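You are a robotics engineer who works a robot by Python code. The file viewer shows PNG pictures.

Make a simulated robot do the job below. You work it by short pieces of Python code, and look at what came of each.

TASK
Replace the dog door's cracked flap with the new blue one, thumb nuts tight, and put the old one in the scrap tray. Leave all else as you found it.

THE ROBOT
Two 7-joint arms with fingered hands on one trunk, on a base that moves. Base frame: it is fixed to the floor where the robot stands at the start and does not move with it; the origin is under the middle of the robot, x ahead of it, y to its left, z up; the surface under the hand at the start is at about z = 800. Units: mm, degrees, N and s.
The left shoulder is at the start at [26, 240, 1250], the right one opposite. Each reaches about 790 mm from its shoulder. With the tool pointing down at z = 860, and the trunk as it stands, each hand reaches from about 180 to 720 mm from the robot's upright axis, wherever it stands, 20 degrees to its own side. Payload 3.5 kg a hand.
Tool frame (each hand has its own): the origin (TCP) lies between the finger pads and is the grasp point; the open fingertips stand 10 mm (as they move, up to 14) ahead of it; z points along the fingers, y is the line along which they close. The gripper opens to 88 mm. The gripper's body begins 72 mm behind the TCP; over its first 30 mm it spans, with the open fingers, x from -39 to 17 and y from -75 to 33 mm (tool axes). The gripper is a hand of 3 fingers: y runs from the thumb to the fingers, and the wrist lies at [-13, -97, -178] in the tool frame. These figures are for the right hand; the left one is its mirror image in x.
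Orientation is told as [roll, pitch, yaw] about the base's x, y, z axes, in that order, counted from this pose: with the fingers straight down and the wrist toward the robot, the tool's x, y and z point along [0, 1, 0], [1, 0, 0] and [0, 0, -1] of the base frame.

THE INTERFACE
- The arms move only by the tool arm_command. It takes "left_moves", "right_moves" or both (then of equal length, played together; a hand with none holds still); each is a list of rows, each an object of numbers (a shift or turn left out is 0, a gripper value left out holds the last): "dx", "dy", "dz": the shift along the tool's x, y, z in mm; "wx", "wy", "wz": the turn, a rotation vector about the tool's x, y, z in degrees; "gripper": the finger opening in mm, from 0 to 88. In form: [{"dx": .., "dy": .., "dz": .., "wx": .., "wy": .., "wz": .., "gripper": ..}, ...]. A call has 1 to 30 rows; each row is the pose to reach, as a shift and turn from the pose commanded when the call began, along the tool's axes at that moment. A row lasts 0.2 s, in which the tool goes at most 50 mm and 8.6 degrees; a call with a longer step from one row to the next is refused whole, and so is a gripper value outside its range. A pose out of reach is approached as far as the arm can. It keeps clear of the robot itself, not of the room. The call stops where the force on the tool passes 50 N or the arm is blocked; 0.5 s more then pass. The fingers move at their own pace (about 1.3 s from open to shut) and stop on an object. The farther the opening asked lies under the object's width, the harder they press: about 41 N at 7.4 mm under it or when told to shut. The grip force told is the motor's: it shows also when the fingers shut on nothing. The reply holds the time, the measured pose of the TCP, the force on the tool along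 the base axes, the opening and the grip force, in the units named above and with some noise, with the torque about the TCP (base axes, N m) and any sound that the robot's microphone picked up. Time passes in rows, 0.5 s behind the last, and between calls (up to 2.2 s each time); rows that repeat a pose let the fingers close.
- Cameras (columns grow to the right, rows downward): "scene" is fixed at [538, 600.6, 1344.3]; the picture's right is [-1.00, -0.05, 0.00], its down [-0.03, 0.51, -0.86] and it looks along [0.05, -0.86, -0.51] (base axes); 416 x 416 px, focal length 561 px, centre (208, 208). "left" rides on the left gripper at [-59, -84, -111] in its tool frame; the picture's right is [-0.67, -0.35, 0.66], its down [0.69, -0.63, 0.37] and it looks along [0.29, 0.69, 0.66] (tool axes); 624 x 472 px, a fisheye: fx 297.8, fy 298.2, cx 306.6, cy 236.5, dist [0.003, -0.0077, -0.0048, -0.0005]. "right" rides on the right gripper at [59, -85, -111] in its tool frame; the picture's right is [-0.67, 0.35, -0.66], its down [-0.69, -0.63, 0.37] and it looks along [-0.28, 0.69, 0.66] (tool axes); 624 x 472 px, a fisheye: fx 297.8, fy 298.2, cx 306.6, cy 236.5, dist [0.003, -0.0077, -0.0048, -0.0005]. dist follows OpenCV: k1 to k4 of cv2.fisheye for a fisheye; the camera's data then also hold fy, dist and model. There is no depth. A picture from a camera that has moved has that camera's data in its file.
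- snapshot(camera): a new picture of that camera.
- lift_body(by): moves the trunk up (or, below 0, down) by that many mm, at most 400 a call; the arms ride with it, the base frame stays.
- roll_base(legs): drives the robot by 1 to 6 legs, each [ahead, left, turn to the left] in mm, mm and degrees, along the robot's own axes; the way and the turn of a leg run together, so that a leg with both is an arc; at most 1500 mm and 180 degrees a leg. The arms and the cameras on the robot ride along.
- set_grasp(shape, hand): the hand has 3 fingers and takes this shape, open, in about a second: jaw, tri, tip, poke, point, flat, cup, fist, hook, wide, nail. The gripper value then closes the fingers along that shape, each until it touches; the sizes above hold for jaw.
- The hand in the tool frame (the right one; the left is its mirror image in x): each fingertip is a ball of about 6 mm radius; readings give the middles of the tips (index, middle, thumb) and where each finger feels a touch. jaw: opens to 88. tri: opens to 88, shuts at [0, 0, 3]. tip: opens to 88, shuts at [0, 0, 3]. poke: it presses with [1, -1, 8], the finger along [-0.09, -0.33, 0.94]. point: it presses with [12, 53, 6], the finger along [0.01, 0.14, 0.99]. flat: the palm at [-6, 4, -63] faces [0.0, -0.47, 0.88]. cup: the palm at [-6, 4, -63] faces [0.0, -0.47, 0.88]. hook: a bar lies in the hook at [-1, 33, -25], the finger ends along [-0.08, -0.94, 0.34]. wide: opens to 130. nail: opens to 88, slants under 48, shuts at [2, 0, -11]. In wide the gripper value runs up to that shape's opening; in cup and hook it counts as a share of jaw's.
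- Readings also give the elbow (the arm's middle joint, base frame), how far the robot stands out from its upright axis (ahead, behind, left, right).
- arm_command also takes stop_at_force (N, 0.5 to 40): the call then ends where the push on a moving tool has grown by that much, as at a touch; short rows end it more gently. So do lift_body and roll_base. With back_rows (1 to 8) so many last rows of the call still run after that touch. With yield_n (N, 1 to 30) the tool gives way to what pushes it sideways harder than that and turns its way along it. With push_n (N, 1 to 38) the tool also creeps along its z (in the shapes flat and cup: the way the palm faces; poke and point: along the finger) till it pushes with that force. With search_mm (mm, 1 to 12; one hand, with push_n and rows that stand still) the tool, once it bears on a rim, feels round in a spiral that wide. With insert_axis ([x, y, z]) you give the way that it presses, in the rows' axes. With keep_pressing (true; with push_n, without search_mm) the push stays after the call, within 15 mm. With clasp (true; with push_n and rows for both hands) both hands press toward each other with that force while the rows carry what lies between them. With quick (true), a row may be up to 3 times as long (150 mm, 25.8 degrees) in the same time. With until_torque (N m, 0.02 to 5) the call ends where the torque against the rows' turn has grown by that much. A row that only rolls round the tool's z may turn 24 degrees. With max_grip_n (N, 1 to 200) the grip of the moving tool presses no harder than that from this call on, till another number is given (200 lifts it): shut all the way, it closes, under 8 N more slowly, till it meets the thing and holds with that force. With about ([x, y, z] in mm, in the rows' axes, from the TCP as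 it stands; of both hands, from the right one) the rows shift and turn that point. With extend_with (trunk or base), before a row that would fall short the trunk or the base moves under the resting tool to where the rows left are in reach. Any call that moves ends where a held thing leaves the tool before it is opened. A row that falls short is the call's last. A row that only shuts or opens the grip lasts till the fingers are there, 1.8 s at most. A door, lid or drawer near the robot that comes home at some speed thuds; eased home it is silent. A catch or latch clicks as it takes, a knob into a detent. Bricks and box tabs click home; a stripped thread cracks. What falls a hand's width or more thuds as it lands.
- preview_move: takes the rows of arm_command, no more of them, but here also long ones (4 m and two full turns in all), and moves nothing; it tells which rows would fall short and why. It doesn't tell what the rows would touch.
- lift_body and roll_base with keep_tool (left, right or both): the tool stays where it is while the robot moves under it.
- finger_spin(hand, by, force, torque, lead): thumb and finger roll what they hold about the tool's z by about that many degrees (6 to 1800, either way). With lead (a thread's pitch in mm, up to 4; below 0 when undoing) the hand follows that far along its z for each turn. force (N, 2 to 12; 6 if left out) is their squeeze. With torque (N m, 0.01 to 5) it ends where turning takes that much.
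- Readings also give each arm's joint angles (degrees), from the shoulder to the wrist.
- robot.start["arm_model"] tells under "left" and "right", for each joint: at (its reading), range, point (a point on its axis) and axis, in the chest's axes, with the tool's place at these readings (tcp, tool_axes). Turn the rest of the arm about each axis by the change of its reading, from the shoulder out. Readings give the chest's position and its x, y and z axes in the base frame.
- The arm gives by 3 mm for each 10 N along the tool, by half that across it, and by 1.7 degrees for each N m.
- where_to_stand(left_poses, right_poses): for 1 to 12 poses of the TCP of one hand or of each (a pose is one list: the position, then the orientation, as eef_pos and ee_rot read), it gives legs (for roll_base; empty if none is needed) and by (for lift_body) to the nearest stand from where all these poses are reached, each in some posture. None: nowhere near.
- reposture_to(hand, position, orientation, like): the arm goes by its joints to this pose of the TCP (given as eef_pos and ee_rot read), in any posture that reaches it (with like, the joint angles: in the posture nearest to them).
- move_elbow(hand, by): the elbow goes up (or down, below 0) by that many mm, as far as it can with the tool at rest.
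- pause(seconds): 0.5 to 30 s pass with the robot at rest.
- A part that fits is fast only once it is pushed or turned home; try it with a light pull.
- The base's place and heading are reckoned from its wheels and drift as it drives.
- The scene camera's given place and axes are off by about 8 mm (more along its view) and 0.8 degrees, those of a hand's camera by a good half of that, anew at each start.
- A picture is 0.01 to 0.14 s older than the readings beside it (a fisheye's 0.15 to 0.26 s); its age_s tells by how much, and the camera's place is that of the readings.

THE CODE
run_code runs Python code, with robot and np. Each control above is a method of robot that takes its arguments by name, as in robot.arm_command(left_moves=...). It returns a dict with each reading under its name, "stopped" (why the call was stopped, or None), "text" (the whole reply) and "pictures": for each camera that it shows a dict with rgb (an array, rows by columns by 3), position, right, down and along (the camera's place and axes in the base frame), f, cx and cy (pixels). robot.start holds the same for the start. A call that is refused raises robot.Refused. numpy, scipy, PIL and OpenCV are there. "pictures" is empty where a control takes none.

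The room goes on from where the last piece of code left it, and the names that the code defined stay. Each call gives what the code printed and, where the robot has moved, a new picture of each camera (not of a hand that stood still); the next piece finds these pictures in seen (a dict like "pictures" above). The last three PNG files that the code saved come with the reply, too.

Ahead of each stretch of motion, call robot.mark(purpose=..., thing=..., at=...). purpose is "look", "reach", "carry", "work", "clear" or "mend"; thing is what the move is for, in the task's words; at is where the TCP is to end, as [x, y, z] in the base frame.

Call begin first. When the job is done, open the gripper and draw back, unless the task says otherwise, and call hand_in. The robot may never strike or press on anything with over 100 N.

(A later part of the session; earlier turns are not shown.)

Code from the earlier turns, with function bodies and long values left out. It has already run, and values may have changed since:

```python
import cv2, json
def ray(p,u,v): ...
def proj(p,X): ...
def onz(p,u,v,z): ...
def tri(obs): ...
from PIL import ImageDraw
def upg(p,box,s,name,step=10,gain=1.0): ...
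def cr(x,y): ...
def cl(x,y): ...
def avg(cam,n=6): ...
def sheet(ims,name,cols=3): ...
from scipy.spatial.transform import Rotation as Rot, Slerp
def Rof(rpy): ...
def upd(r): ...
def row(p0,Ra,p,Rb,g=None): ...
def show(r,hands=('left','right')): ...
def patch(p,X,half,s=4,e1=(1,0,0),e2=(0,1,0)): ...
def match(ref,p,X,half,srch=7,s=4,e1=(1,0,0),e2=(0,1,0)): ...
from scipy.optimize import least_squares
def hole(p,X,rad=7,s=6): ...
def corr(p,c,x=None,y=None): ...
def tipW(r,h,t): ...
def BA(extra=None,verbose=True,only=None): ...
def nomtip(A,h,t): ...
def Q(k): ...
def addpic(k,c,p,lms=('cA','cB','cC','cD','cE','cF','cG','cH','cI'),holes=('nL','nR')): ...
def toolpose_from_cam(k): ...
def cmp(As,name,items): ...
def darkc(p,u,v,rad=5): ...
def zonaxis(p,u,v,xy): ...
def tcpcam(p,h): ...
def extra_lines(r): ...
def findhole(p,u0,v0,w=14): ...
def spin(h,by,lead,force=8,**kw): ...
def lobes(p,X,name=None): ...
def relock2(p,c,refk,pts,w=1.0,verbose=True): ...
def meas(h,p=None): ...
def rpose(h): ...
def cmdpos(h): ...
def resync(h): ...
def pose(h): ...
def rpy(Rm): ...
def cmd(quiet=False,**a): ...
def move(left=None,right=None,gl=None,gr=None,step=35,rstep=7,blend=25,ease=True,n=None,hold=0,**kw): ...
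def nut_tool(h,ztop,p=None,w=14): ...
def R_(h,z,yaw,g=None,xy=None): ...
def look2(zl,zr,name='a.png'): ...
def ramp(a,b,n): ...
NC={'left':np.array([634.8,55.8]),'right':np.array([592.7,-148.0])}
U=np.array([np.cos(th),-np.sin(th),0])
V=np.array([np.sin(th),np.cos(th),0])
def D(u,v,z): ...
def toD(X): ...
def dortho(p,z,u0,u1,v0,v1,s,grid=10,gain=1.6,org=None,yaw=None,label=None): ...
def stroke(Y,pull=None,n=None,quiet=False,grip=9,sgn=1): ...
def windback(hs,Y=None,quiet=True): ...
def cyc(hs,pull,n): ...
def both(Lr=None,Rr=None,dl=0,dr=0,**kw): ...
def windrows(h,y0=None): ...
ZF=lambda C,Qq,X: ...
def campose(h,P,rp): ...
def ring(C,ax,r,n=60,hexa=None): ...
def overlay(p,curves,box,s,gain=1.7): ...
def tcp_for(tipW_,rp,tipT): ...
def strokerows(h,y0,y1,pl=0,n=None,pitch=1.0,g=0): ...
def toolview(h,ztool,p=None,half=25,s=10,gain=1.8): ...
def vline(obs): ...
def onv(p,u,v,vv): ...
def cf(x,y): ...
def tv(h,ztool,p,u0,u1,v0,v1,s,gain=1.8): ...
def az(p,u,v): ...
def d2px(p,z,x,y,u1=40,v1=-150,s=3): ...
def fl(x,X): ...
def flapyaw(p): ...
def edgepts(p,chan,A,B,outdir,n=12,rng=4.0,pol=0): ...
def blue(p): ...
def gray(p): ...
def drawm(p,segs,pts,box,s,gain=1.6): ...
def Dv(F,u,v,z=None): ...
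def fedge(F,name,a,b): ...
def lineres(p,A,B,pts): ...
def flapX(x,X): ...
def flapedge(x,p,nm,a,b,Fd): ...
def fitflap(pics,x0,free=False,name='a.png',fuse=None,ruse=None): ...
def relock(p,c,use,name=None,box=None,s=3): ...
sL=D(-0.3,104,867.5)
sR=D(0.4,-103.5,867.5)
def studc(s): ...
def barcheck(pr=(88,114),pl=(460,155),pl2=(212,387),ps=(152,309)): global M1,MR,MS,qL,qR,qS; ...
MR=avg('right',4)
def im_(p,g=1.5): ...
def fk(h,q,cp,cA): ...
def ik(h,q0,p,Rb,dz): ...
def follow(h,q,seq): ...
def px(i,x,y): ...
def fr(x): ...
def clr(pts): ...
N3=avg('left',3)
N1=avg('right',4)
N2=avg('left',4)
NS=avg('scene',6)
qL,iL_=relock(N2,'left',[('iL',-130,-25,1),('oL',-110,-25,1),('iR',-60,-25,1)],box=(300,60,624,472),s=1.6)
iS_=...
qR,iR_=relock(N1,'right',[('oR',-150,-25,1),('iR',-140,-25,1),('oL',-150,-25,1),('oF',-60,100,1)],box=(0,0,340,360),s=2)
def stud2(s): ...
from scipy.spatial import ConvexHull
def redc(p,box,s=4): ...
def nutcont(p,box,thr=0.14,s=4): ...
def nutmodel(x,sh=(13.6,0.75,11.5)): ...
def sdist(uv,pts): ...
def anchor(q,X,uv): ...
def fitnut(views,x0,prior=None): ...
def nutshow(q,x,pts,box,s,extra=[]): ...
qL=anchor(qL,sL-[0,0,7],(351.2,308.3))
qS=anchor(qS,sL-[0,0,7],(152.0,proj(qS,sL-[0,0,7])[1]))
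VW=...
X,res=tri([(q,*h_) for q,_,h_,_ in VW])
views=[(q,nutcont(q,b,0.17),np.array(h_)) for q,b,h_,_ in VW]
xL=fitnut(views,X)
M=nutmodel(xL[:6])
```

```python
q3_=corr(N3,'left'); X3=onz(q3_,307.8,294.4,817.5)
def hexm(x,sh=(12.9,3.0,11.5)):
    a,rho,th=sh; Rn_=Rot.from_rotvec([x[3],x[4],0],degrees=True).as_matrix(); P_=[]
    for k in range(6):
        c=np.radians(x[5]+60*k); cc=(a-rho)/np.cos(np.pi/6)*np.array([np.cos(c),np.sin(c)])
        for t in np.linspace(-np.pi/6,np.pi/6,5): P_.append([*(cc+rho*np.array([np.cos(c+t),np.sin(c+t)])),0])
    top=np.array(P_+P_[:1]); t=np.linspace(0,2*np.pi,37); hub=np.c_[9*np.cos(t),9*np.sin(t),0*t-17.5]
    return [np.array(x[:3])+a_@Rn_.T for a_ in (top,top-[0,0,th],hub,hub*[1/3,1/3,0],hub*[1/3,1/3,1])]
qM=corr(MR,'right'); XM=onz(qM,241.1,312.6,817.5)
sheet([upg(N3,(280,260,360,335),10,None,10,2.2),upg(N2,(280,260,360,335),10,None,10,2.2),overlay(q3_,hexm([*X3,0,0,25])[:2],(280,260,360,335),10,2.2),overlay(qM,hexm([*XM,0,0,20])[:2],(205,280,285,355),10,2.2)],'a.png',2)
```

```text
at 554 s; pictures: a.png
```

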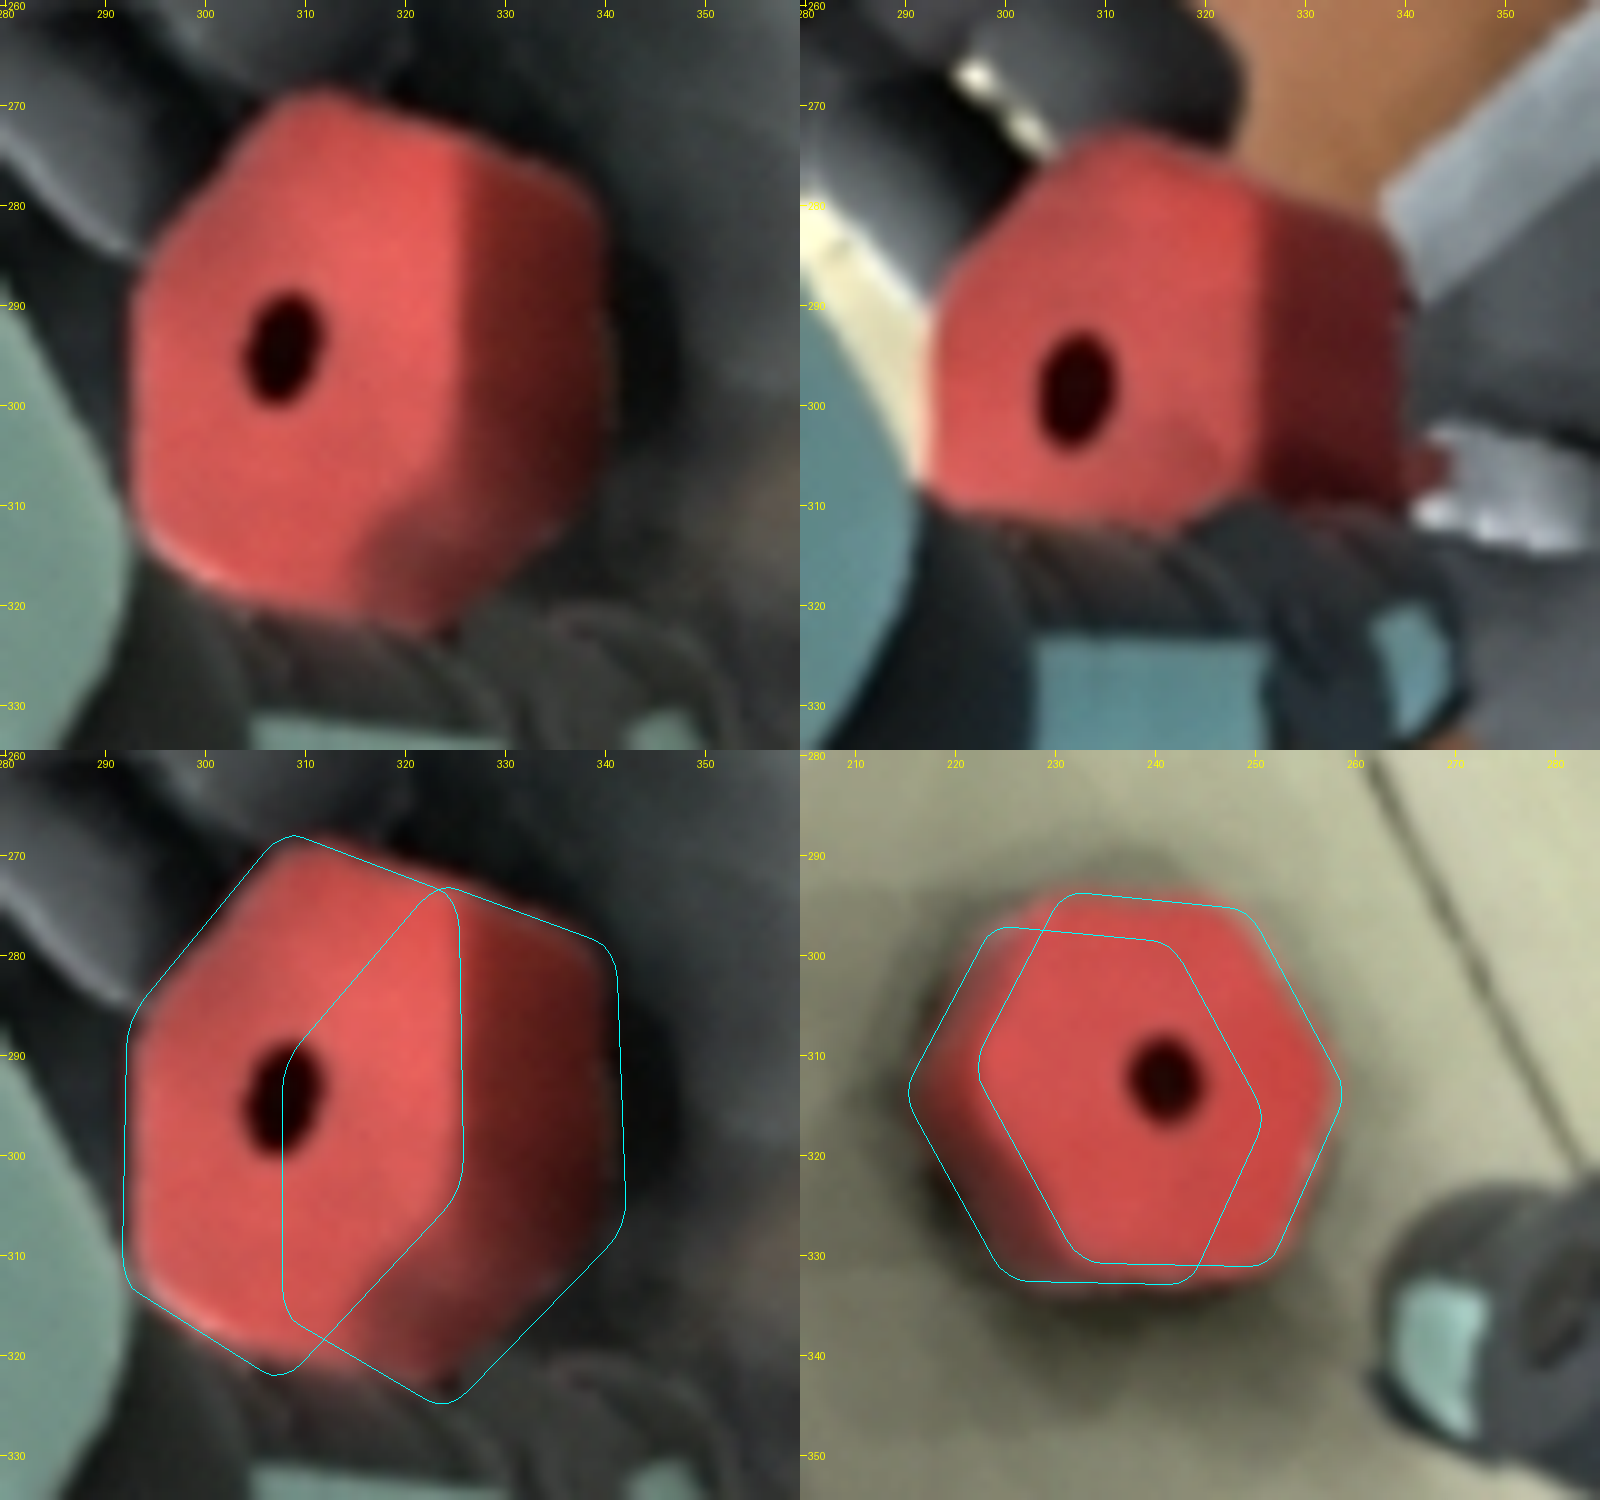

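```python
hR=darkc(N1,308,294,8); print(hR)
P,Rt=tcpcam(N1,'right'); dP=np.array(qR['position'])-np.array(corr(N1,'right')['position']); print('tcp by cam',P.round(1),'lock shift',dP.round(2))
for zt in (-2,-2.7,-3.5):
    X=onz(qR,*hR,P[2]+dP[2]-zt); print(zt,toD(X))
print('stud',toD(sR), 'stud base px',proj(qR,sR-[0,0,14]))
X=onz(qR,*hR,P[2]+dP[2]+2.7)
sheet([overlay(qR,hexm([*X,0,0,40])[:2]+stud2(sR),(250,255,340,330),10,2.4),upg(N1,(250,255,340,330),10,None,10,2.8)],'a.png',2)
```

```text
(np.float64(308.66867350277084), np.float64(294.8378262771815))
tcp by cam [ 593.4 -144.7  889. ] lock shift [-0.43 -0.2   0.04]
-2 [   0.9 -103.8  891. ]
-2.7 [   0.3 -103.9  891.7]
-3.5 [  -0.5 -104.1  892.5]
stud [   0.4 -103.5  867.5] stud base px [267.19655692 308.76038773]
at 554 s; pictures: a.png
```

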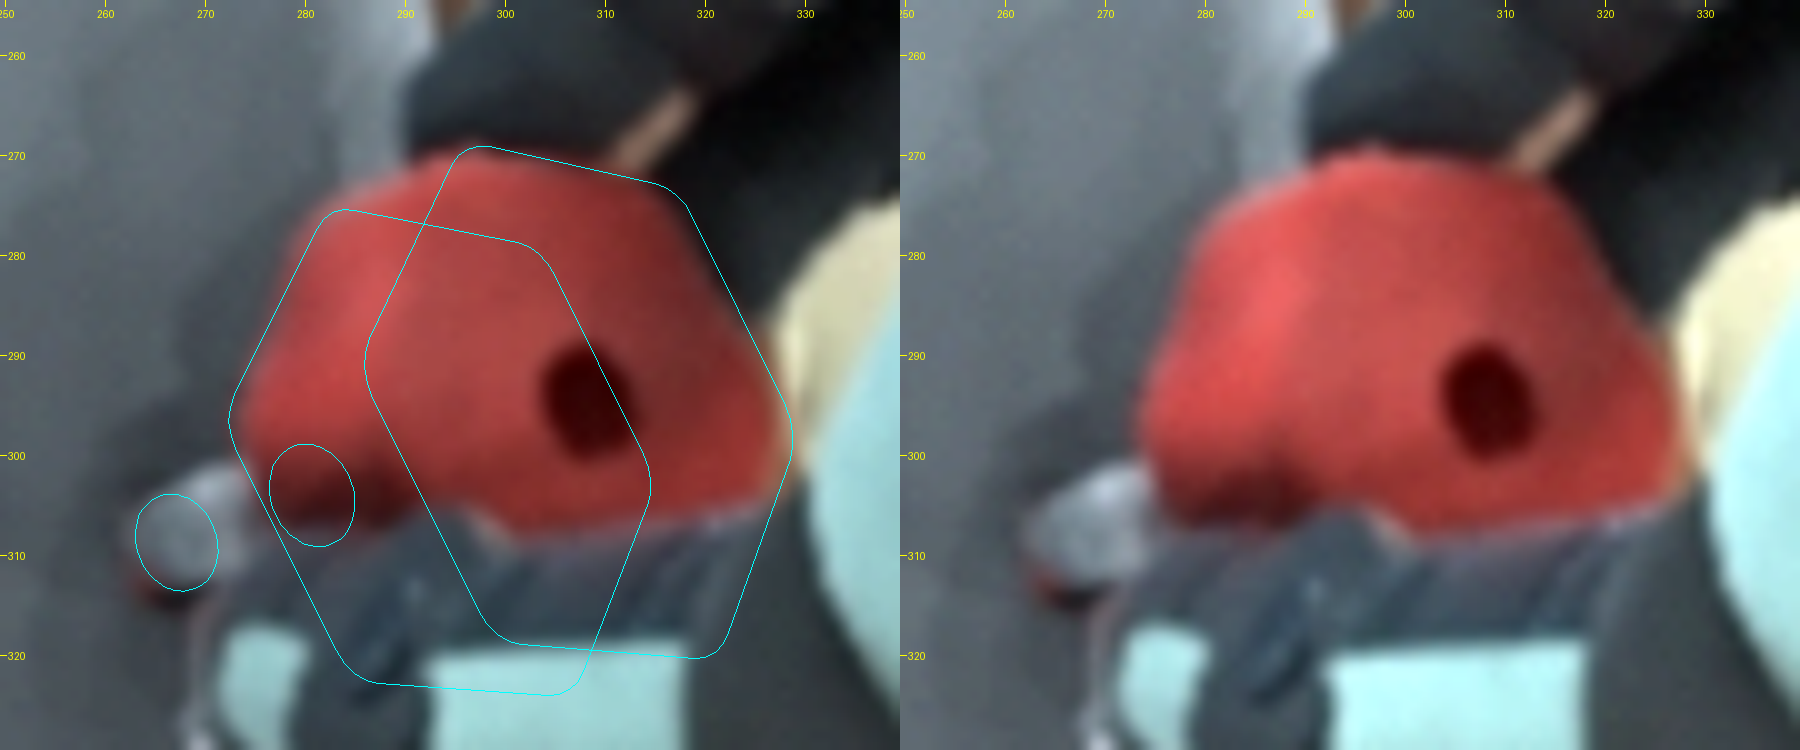

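```python
robot.mark(purpose='carry',thing='thumb nuts',at=[633.2,51.6,873])
pl,Rl_=pose('left'); pr,Rr_=pose('right')
tl=pl-1.8*U-2.8*V+[0,0,-4.5]; tr=pr-0.2*U+0.5*V+[0,0,-4]
r=both([row(pl,Rl_,pl+(tl-pl)*s,Rl_) for s in (.4,.8,1)],[row(pr,Rr_,pr+(tr-pr)*s,Rr_) for s in (.4,.8,1)])
def nutcheck(gR=(262,51),gS=(152,305)):
    global N1,N2,NS,qL,qR,qS
    N1=avg('right',4); N2=avg('left',4); NS=avg('scene',6)
    qL,_=relock(N2,'left',[('iL',-130,-25,1),('oL',-110,-25,1),('iR',-60,-25,1)])
    qS,_=relock(NS,'scene',[('oL',-220,30,1),('iL',-200,-45,1),('oF',95,112,1),('iR',-140,-60,1)]); qS=anchor(qS,sL-[0,0,7],(152.0,proj(qS,sL-[0,0,7])[1]))
    qR,_=relock(N1,'right',[('oR',-150,-25,1),('iR',-140,-25,1),('oL',-150,-25,1),('oF',-60,100,1)])
    a=darkc(N2,307,298,8); b=darkc(N1,*gR,4); c=darkc(NS,*gS,4); print(np.round([a,b,c],1).tolist())
    X,res=tri([(qL,*a),(qR,*b),(qS,*c)]); print('left nut',toD(X),res,'stud',toD(sL))
    hR=darkc(N1,308,294,8); P,Rt=tcpcam(N1,'right'); dP=np.array(qR['position'])-np.array(corr(N1,'right')['position']); Y=onz(qR,*hR,P[2]+dP[2]+2.7); print('right nut',np.round(hR,1),toD(Y),'stud',toD(sR))
    e=lambda X:[ring(X,[0,0,1],3),ring(X-[0,0,17.5],[0,0,1],9)]
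    sheet([overlay(qL,stud2(sL)+e(X),(280,260,380,340),8,2.2),overlay(qR,stud2(sL)+e(X),(225,25,295,95),9,2.2),overlay(qS,stud2(sL)+e(X),(130,285,175,335),13,1.6),overlay(qR,stud2(sR)+e(Y),(245,255,345,335),8,2.2)],'b.png',2)
nutcheck()
```

```text
t 555.1 stopped: None
  left [634.0, 50.4, 883.6] [7.1, -3.5, -4.7] F [-0.1, 0.7, 0.1] T [-0.01, -0.01, -0.04] open 22.4 grip 8.1
  right [593.6, -145.4, 885.2] [0.3, -0.1, 38.0] F [0.3, 0.9, 0.4] T [0.01, 0.01, -0.02] open 19.4 grip 7.9
  | left_touch: [[-3.6, 13.8, 3.4], [7.7, 13.9, 3.2], [1.8, -13.5, 3.0]]
  | right_touch: [[3.7, 10.8, 4.3], [-9.6, 11.0, 2.6], [0.6, -15.0, 3.1]]
  | stops so far: 2
left [-0.01 -0.03  1.25  0.05 -0.01 -0.01] n [('iL', 6, np.float64(-0.08)), ('oL', 6, np.float64(-0.09)), ('iR', 1, np.float64(-0.04))]
scene [-0.06 -0.09  0.04 -0.    0.   -0.  ] n [('oL', 8, np.float64(0.24)), ('iL', 8, np.float64(-0.02)), ('oF', 8, np.float64(0.01)), ('iR', 8, np.float64(0.42))]
right [-0.65  0.09  1.11  0.02 -0.04  0.01] n [('oR', 7, np.float64(0.16)), ('iR', 8, np.float64(0.03)), ('oL', 8, np.float64(-0.1)), ('oF', 8, np.float64(0.02))]
[[307.3, 298.0], [263.3, 50.6], [151.0, 304.7]]
left nut [ -0.  103.7 886.3] [0.1 0.1 0.1] stud [ -0.3 104.  867.5]
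right nut [308.7 295. ] [   0.4 -103.9  888.4] stud [   0.4 -103.5  867.5]
at 555 s; pictures: scene, right, left, b.png
```

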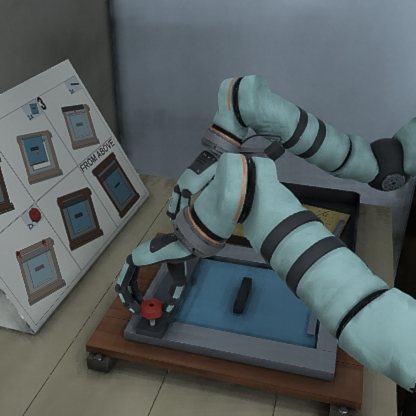

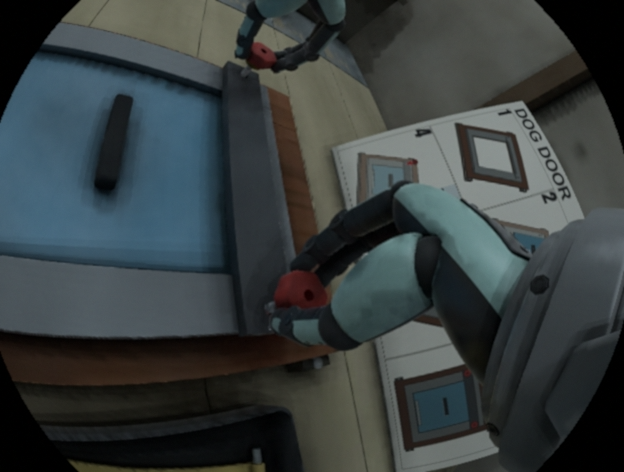

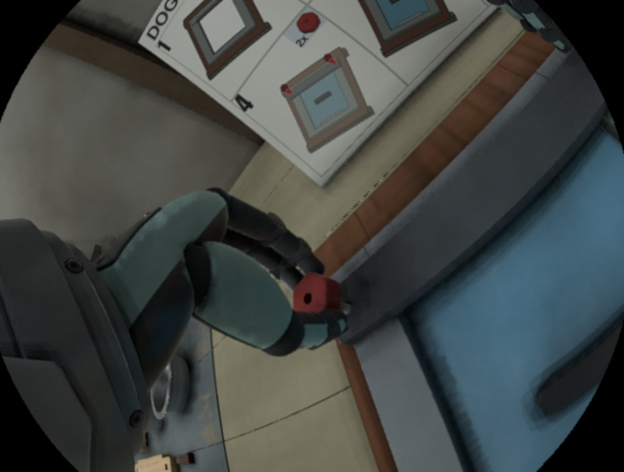

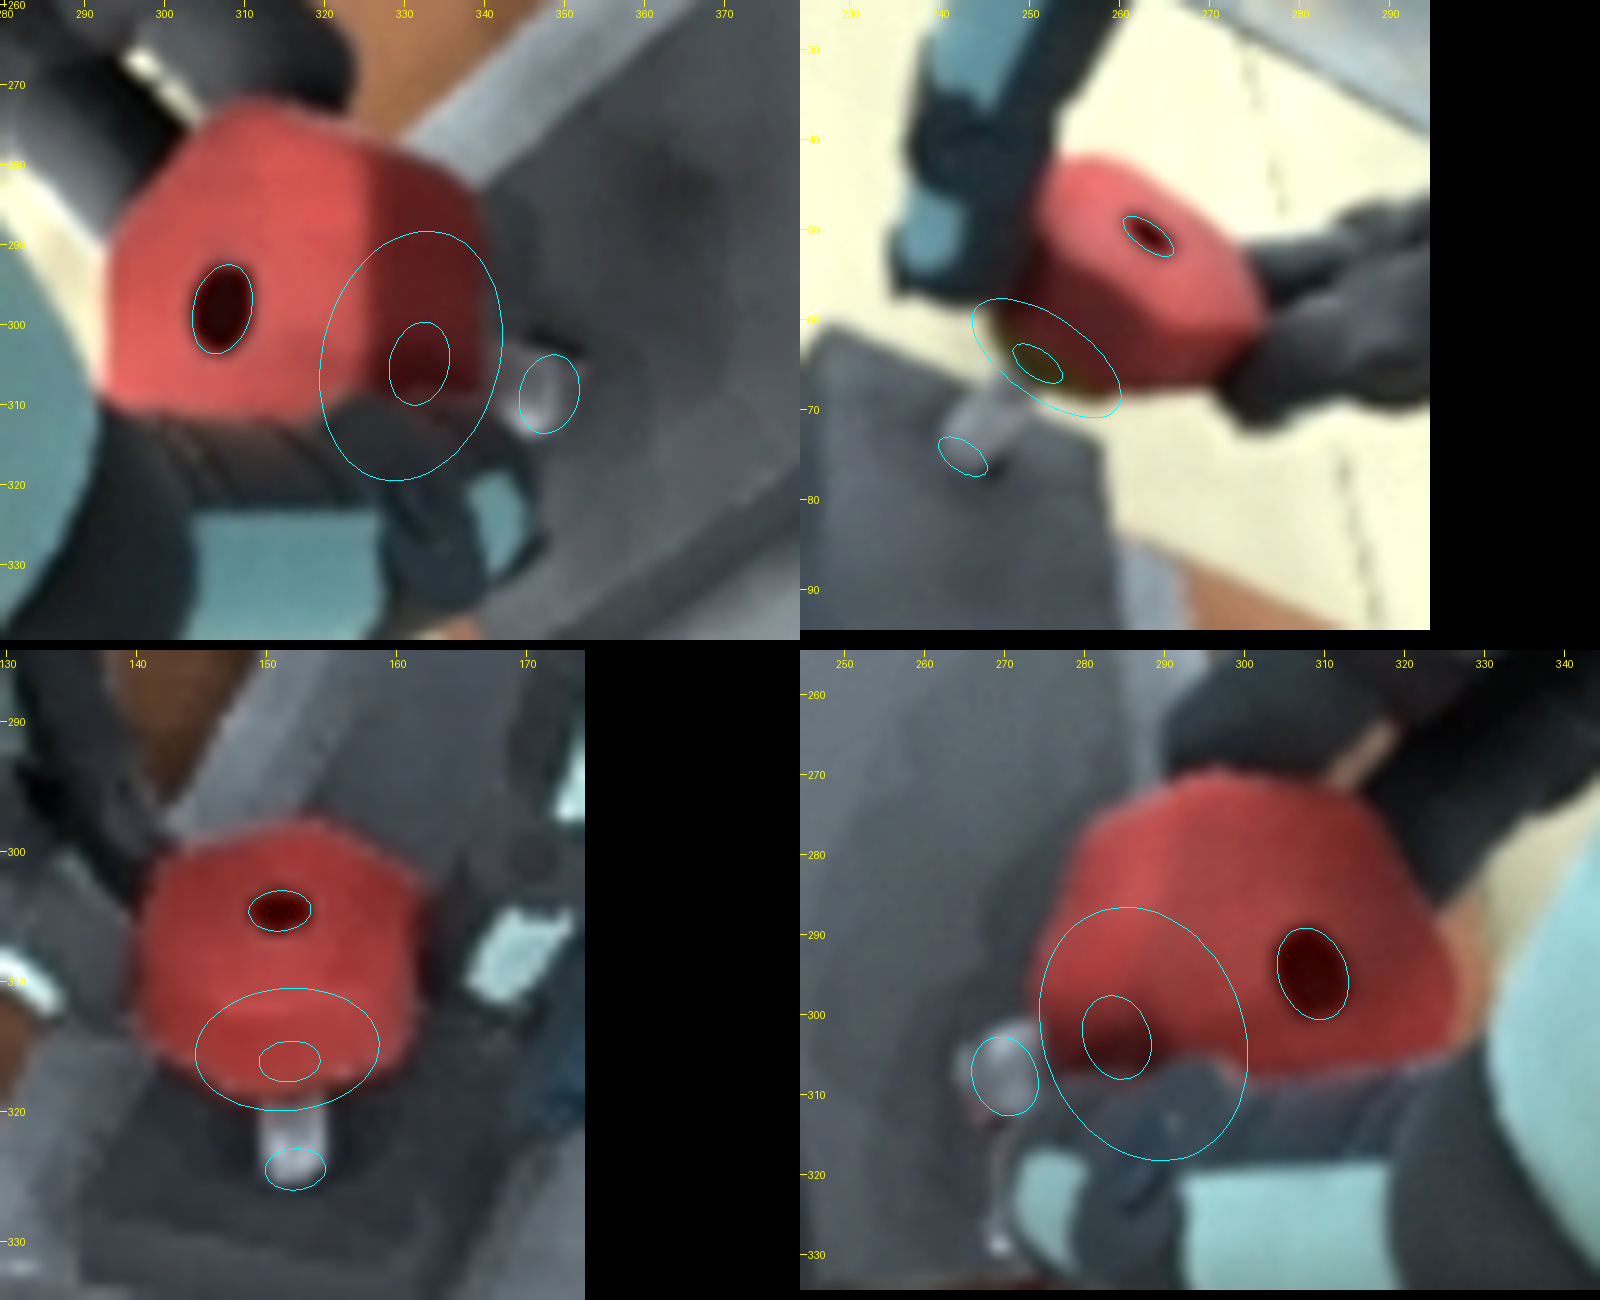

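```python
pl,Rl_=pose('left'); pr,Rr_=pose('right')
tl=pl-0.2*U+0.2*V; tr=pr-0.4*U+0.7*V
dl=[0,1,2,3,4.5,6,7.5,9,10,11,12,12.5]; dr=[1.5,3,4,5,6.5,8,9.5,11,12,13,14,14.5]
r=both([row(pl,Rl_,tl-[0,0,d],Rl_) for d in dl],[row(pr,Rr_,tr-[0,0,d],Rr_) for d in dr],stop_at_force=2.5)
nutcheck((259,57),(152,310))
```

```text
t 556.9 stopped: stopped in row 6 (right hand): the force on the tool changed by as much as was asked; the commanded pose now lies on the row's line, as far along as the tool got
  left [634.1, 50.8, 881.3] [7.2, -3.5, -4.8] F [-0.8, -1.3, 0.0] T [0.01, 0.0, 0.01] open 22.6 grip 7.4
  right [592.6, -145.3, 879.6] [0.3, -0.2, 38.0] F [-1.3, -1.1, -0.1] T [0.0, 0.03, -0.01] open 19.1 grip 8.1
  | left_touch: [[-4.2, 13.2, 2.8], [7.7, 14.0, 3.1], [1.7, -12.8, 3.5]]
  | right_touch: [[4.3, 10.3, 3.3], [-8.8, 12.1, 3.3], [0.6, -14.6, 3.5]]
  | stops so far: 2
  | stopped in row 6 (right hand): the force on the tool changed by as much as was asked; the commanded pose now lies on the row's line, as far along as the tool got
left [-0.06 -0.35  2.24 -0.2   0.01 -0.05] n [('iL', 6, np.float64(0.15)), ('oL', 6, np.float64(0.13)), ('iR', 1, np.float64(0.4))]
scene [-0.06 -0.06  0.06 -0.01  0.   -0.  ] n [('oL', 8, np.float64(0.21)), ('iL', 8, np.float64(-0.0)), ('oF', 8, np.float64(0.01)), ('iR', 8, np.float64(0.63))]
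right [-0.81 -0.19  0.48  0.11  0.04 -0.02] n [('oR', 7, np.float64(0.21)), ('iR', 8, np.float64(0.12)), ('oL', 7, np.float64(-0.08)), ('oF', 8, np.float64(0.02))]
[[307.2, 298.8], [253.8, 58.0], [151.3, 307.1]]
left nut [ -0.8 102.6 878.4] [5.8 7.6 2.7] stud [ -0.3 104.  867.5]
right nut [308.3 295.3] [  -1.1 -104.1  883.5] stud [   0.4 -103.5  867.5]
at 557 s; pictures: scene, right, b.png
```

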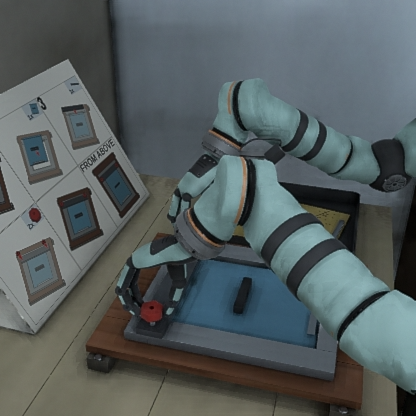

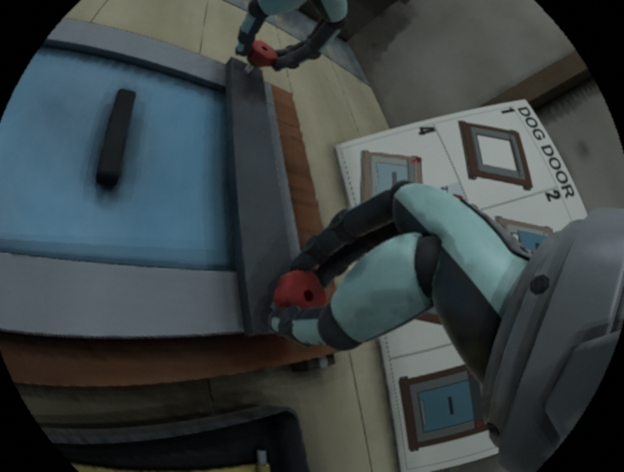

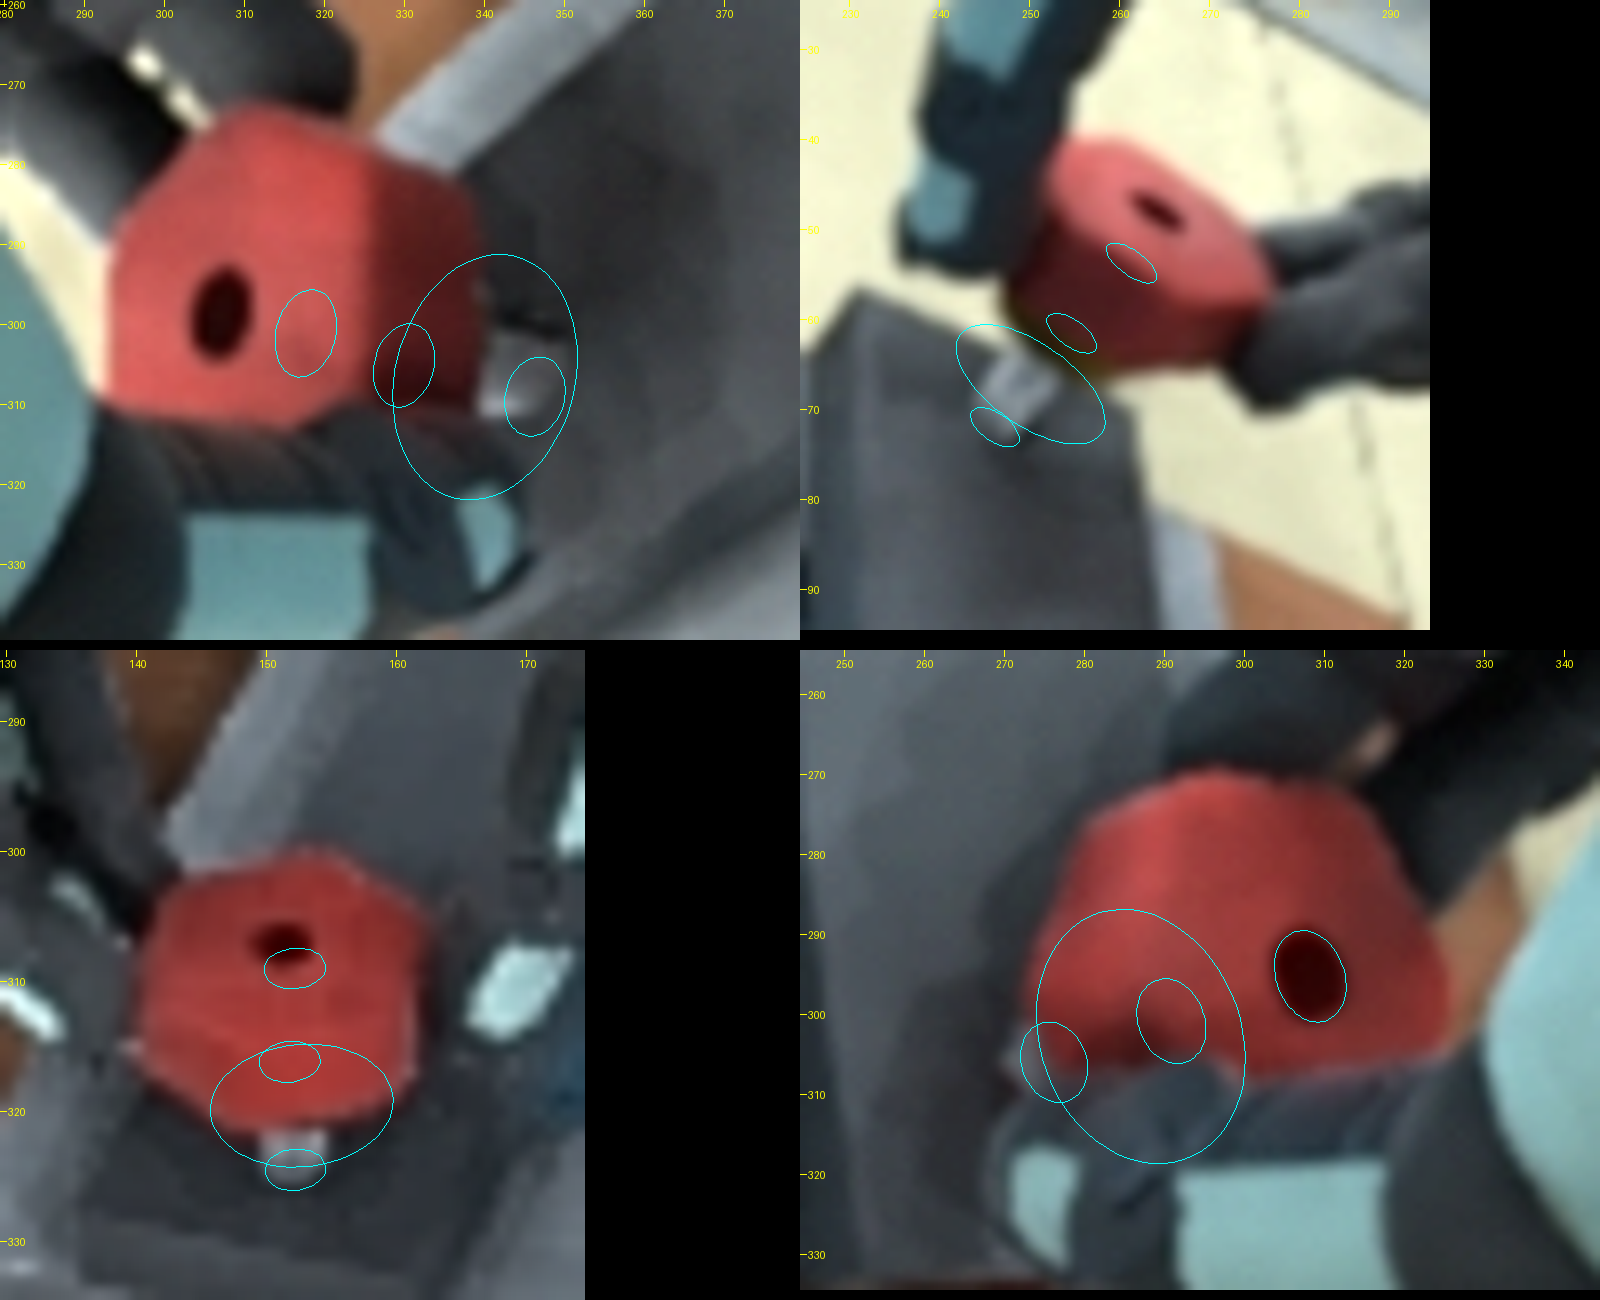

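```python
pl,Rl_=pose('left'); pr,Rr_=pose('right')
tl=pl+[-0.1,-0.2,0]; tr=pr+[-0.2,-0.2,0]
dl=[1,2.5,4,5.5,6.5,7.5,8.5,9.5]; dr=[1,2,3.5,5,6,7,8,9]
r=both([row(pl,Rl_,tl-[0,0,d],Rl_) for d in dl],[row(pr,Rr_,tr-[0,0,d],Rr_) for d in dr],stop_at_force=4)
def nutz(h,p=None):
    p=p or avg(h,3); uv=findhole(p,308,294); s=sL if h=='left' else sR
    X=zonaxis(corr(p,h),*uv,s[:2]); return np.round(uv,1),X.round(1)
print(nutz('left'),nutz('right'))
NS=avg('scene',6); c=findhole(NS,152,311,4); print('scene',c,zonaxis(qS,*darkc(NS,*c,4),sL[:2]))
```

```text
t 559.0 stopped: stopped in row 8 (right hand): the force on the tool changed by as much as was asked; the commanded pose now lies on the row's line, as far along as the tool got
  left [634.7, 52.2, 873.3] [7.2, -3.5, -4.8] F [-0.1, -1.4, -0.5] T [-0.01, 0.02, 0.01] open 23.2 grip 7.9
  right [591.7, -145.1, 873.8] [0.3, -0.2, 38.0] F [-1.7, 0.7, 0.0] T [0.05, 0.02, -0.02] open 19.4 grip 7.6
  | left_touch: [[-4.1, 13.1, 3.0], [8.0, 13.3, 3.8], [0.7, -13.1, 3.3]]
  | right_touch: [[4.0, 11.1, 3.9], [-8.9, 12.7, 2.6], [0.7, -16.2, 2.9]]
  | stops so far: 2
  | stopped in row 8 (right hand): the force on the tool changed by as much as was asked; the commanded pose now lies on the row's line, as far along as the tool got
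(array([307.4, 297.9]), array([635. ,  55.1, 876.3])) (array([308.3, 295.2]), array([ 593.3, -147.9,  874.3]))
scene (np.float64(150.8780143223249), np.float64(302.3384683097336)) [631.4240067   55.27930383 892.34387015]
at 559 s; pictures: scene, right, left
```

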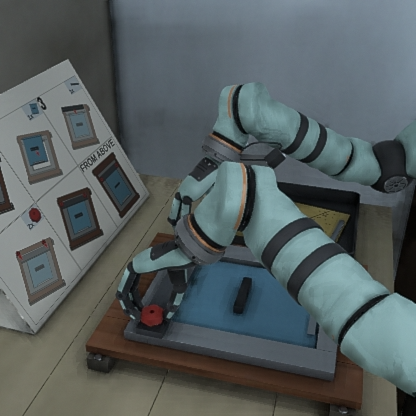

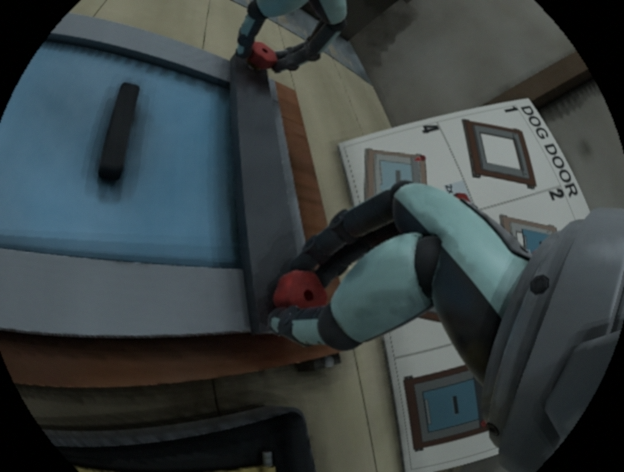

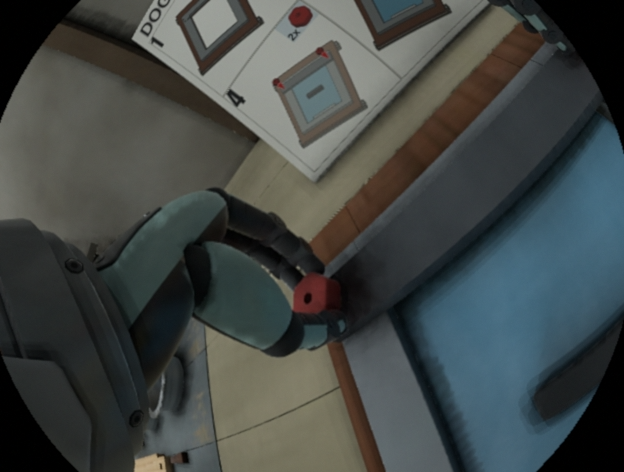

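```python
def turnrows(h,off,ang,dz0,n,pitch=1.0):
    p0,Ra=pose(h); C=p0+Ra@np.array(off); out=[row(p0,Ra,p0+[0,0,-dz0],Ra)]
    for a in ramp(0,ang,n):
        Rz=Rot.from_rotvec([0,0,a],degrees=True).as_matrix(); out.append(row(p0,Ra,C+Rz@(p0-C)+[0,0,-dz0+pitch*a/360],Rz@Ra))
    return out+[out[-1]]*2
robot.mark(purpose='work',thing='thumb nuts',at=[634.8,55.8,870])
r=both(turnrows('left',(2.0,-1.8,-3),-67,1.8,13),turnrows('right',(-1.4,-2.0,-3),-72,1.5,13))
print(nutz('left'),nutz('right'),r['left_elbow'],r['right_elbow'])
def scz():
    NS=avg('scene',8); c=darkc(NS,151.6,312,3); return np.round(c,2),zonaxis(qS,*c,sL[:2]).round(2)
print(scz())
```

```text
t 562.4 stopped: None
  left [631.2, 53.5, 872.9] [7.2, -3.4, -71.7] F [-3.94, 2.18, 2.59] T [0.06, 0.01, 0.06] open 23.2 grip 8.1
  right [594.8, -147.0, 873.1] [0.1, -0.5, -34.0] F [4.42, 2.09, 2.15] T [-0.02, -0.03, 0.01] open 21.8 grip 8.2
  | left_touch: [[-3.3, 11.6, 2.6], [7.6, 13.1, 3.7], [1.3, -14.7, 3.0]]
  | right_touch: [[4.2, 12.2, 3.8], [-7.5, 13.1, 3.0], [0.3, -14.7, 0.9]]
  | stops so far: 2
(array([306.9, 299.9]), array([634.4,  55.8, 875.9])) (array([309.6, 292.2]), array([ 595.3, -146.8,  876.8])) [335.5, 296.9, 1025.5] [286.4, -252.7, 941.4]
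(array([151.69, 311.25]), array([634.27,  55.78, 875.65]))
at 562 s; pictures: scene, right, left
```

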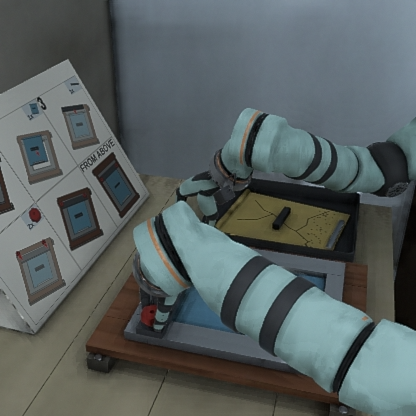

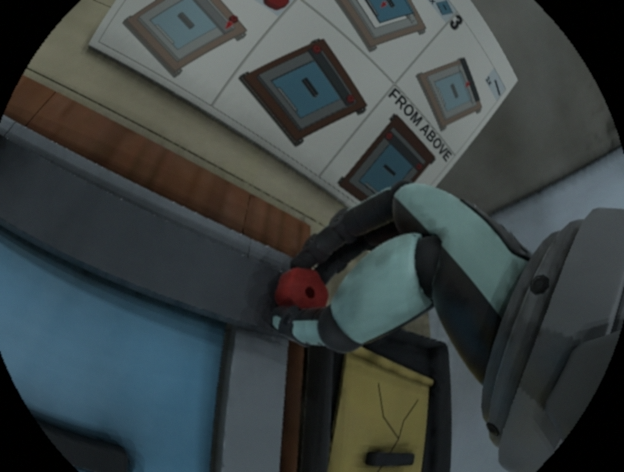

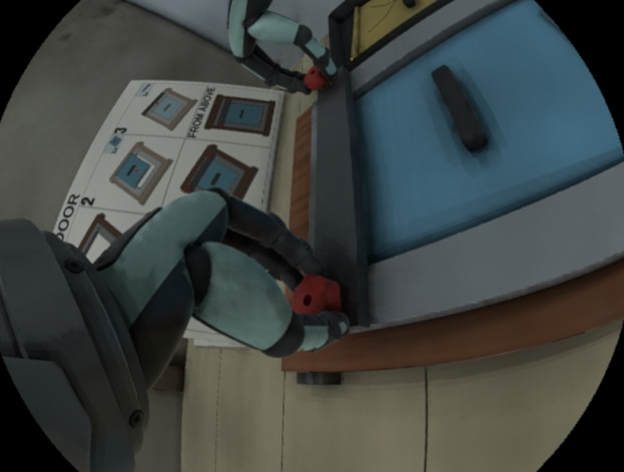

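```python
TURN={'left':-67,'right':-72}; NZ={'left':873.0,'right':873.0}
TY={'left':(48,-72),'right':(86,-34)}
def back(hs,Y=None,op=42):
    a={}; Y=Y or TY
    for h in hs:
        pc,Rc=pose(h); e=np.array(rpy(Rc)); y0=Y[h][0]; rows=[dict(gripper=op)]; n=max(int(np.ceil(abs(y0-e[2])/13.5)),2)
        tgt=np.array([*NC[h],NZ[h]])
        for i,y in enumerate(ramp(e[2],y0,n)):
            s=min(1,(i+1)/2); 
            if np.hypot(e[0],e[1])>2 and i<2: y=e[2]+(y-e[2])*(i+1)*0.25
            rows.append(row(pc,Rc,pc*(1-s)+tgt*s,Rof([e[0]*(1-s),e[1]*(1-s),y]),op))
        a[h+'_moves']=rows+[dict(rows[-1],gripper=36.)]
    m=max(len(v) for v in a.values())
    for k in a: a[k]+=[a[k][-1]]*(m-len(a[k]))
    return cmd(quiet=True,**a)
def fwd(hs,push=0,grip=9,Y=None,**kw):
    Y=Y or TY; a={}; n=int(np.ceil(max(abs(Y[h][1]-Y[h][0]) for h in hs)/6.2))
    for h in hs:
        y0,y1=Y[h]; z=NZ[h]; dz=0.88*(y1-y0)/360
        rows=[R_(h,z,y0,0)]*3+[R_(h,z+dz*(y-y0)/(y1-y0)-push*min(1,(i+1)/2),y) for i,y in enumerate(ramp(y0,y1,n))]
        a[h+'_moves']=rows+[rows[-1]]*2; NZ[h]+=dz; TURN[h]+=y1-y0
    r=cmd(quiet=True,max_grip_n=grip,**a,**kw)
    print('t',r['time_s'],r['stopped'],[l for l in r['text'].split('\n') if 'sound' in l or 'heard' in l or 'click' in l or 'crack' in l])
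    for h in hs: print(' ',h,'turns',round(TURN[h]/360,2),r[h+'_eef_pos'],r[h+'_ee_rot'],'F',r.get(h+'_mean force',r[h+'_ft_force']),'T',r[h+'_wrist_torque'],'open',r[h+'_opening'],'elbow',np.round(r[h+'_elbow']).tolist())
    return r
# right nut height from the left camera, left nut height from the scene camera
def heights():
    p=avg('left',3); q=corr(p,'left'); uv=proj(q,[*sR[:2],873.5]); c=findhole(p,*uv,5) if 0 else darkc(p,*uv,3)
    return scz(),np.round(c,1),zonaxis(q,*c,sR[:2]).round(1)
r=back(['left','right']); print(r['stopped'],r['left_ee_rot'],r['right_ee_rot'],r['left_elbow'],r['right_elbow'])
if not r['stopped']:
    print(nutz('left'),nutz('right'))
    r=fwd(['left','right'],push=0.9); print(scz())
```

```text
Traceback (most recent call last):
  File "code124", line 30, in <module>
    r=back(['left','right']); print(r['stopped'],r['left_ee_rot'],r['right_ee_rot'],r['left_elbow'],r['right_elbow'])
  File "code124", line 15, in back
    return cmd(quiet=True,**a)
  File "code25", line 19, in cmd
    r=upd(robot.arm_command(**a))
          ~~~~~~~~~~~~~~~~~^^^^^
Refused: row 3 steps farther than a row can; nothing moved
at 562 s; pictures: scene
```

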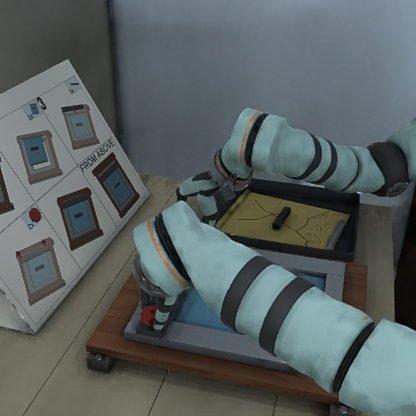

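```python
def back(hs,Y=None,op=42):
    a={}; Y=Y or TY
    for h in hs:
        pc,Rc=pose(h); e=np.array(rpy(Rc)); y0=Y[h][0]; n=max(int(np.ceil(abs(y0-e[2])/13.5)),2); tgt=np.array([*NC[h],NZ[h]])
        rows=[dict(gripper=op),row(pc,Rc,tgt,Rof([0,0,e[2]]),op)]+[row(pc,Rc,tgt,Rof([0,0,y]),op) for y in ramp(e[2],y0,n)]
        a[h+'_moves']=rows+[dict(rows[-1],gripper=36.)]
    m=max(len(v) for v in a.values())
    for k in a: a[k]+=[a[k][-1]]*(m-len(a[k]))
    return cmd(quiet=True,**a)
r=back(['left','right']); print(r['stopped'],r['left_ee_rot'],r['right_ee_rot'],r['left_elbow'],r['right_elbow'])
if not r['stopped']:
    print(nutz('left'),nutz('right'))
    r=fwd(['left','right'],push=0.9); print(scz())
```

```text
None [0.1, -0.2, 47.8] [-0.2, -0.1, 86.1] [345.1, 183.9, 1038.7] [322.4, -330.4, 1017.1]
(array([312.1, 295.7]), array([635.1,  55.8, 873.7])) (array([306.2, 287.9]), array([ 593.3, -147.6,  874.7]))
t 573.2 None []
  left turns -0.52 [636.8, 54.8, 871.6] [0.3, -0.3, -72.0] F [0.62, -2.56, 1.23] T [0.0, -0.03, 0.03] open 21.9 elbow [349.0, 276.0, 1048.0]
  right turns -0.53 [592.8, -149.0, 872.6] [-0.1, -0.6, -34.0] F [3.72, 1.58, 1.57] T [-0.03, -0.03, 0.04] open 21.2 elbow [283.0, -261.0, 945.0]
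(array([153.06, 310.33]), array([632.5 ,  55.47, 877.01]))
at 573 s; pictures: scene, left
```

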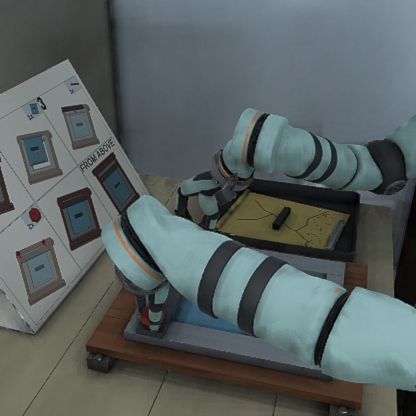

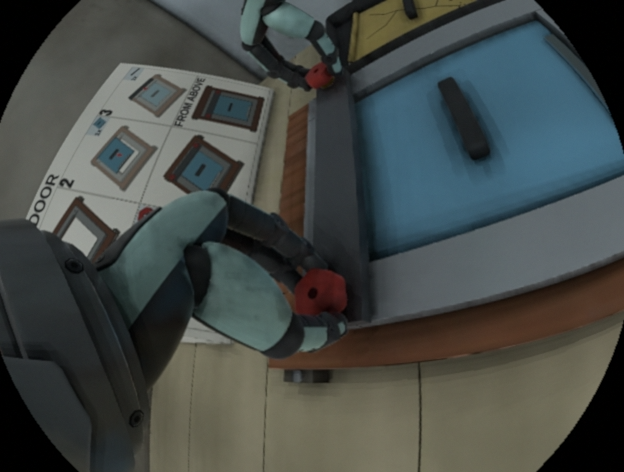

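```python
def look48():
    global NS
    NS=avg('scene',8); p=avg('right',3); pl_=avg('left',3)
    c=darkc(NS,151.6,312.5,3); print('  scene',np.round(c,2),zonaxis(qS,*c,sL[:2]).round(2),'own',nutz('left',pl_),nutz('right',p))
    return NS,pl_,p
r=back(['left','right']); print(r['stopped'])
if not r['stopped']:
    W1=look48()
    r=fwd(['left','right'],push=-1.5)
sheet([upg(W1[0],(130,285,175,335),12,None,10,1.6),upg(W1[1],(280,255,360,335),7.5,None,10,2.2),upg(W1[2],(260,255,340,335),7.5,None,10,2.2)],'a.png',3)
```

```text
None
  scene [151.65 311.69] [634.34  55.8  874.93] own (array([313.1, 294. ]), array([635.7,  55.7, 873.1])) (array([305.8, 287.9]), array([ 593.8, -148. ,  874.2]))
t 584.1 None []
  left turns -0.85 [635.3, 54.3, 873.7] [0.0, 0.1, -72.0] F [1.65, 0.19, -3.68] T [0.0, 0.0, 0.01] open 23.0 elbow [353.0, 272.0, 1053.0]
  right turns -0.87 [593.3, -147.4, 874.0] [0.1, -0.3, -33.9] F [-1.44, -2.54, -0.12] T [0.04, -0.01, 0.05] open 20.5 elbow [291.0, -270.0, 947.0]
at 584 s; pictures: scene, a.png
```

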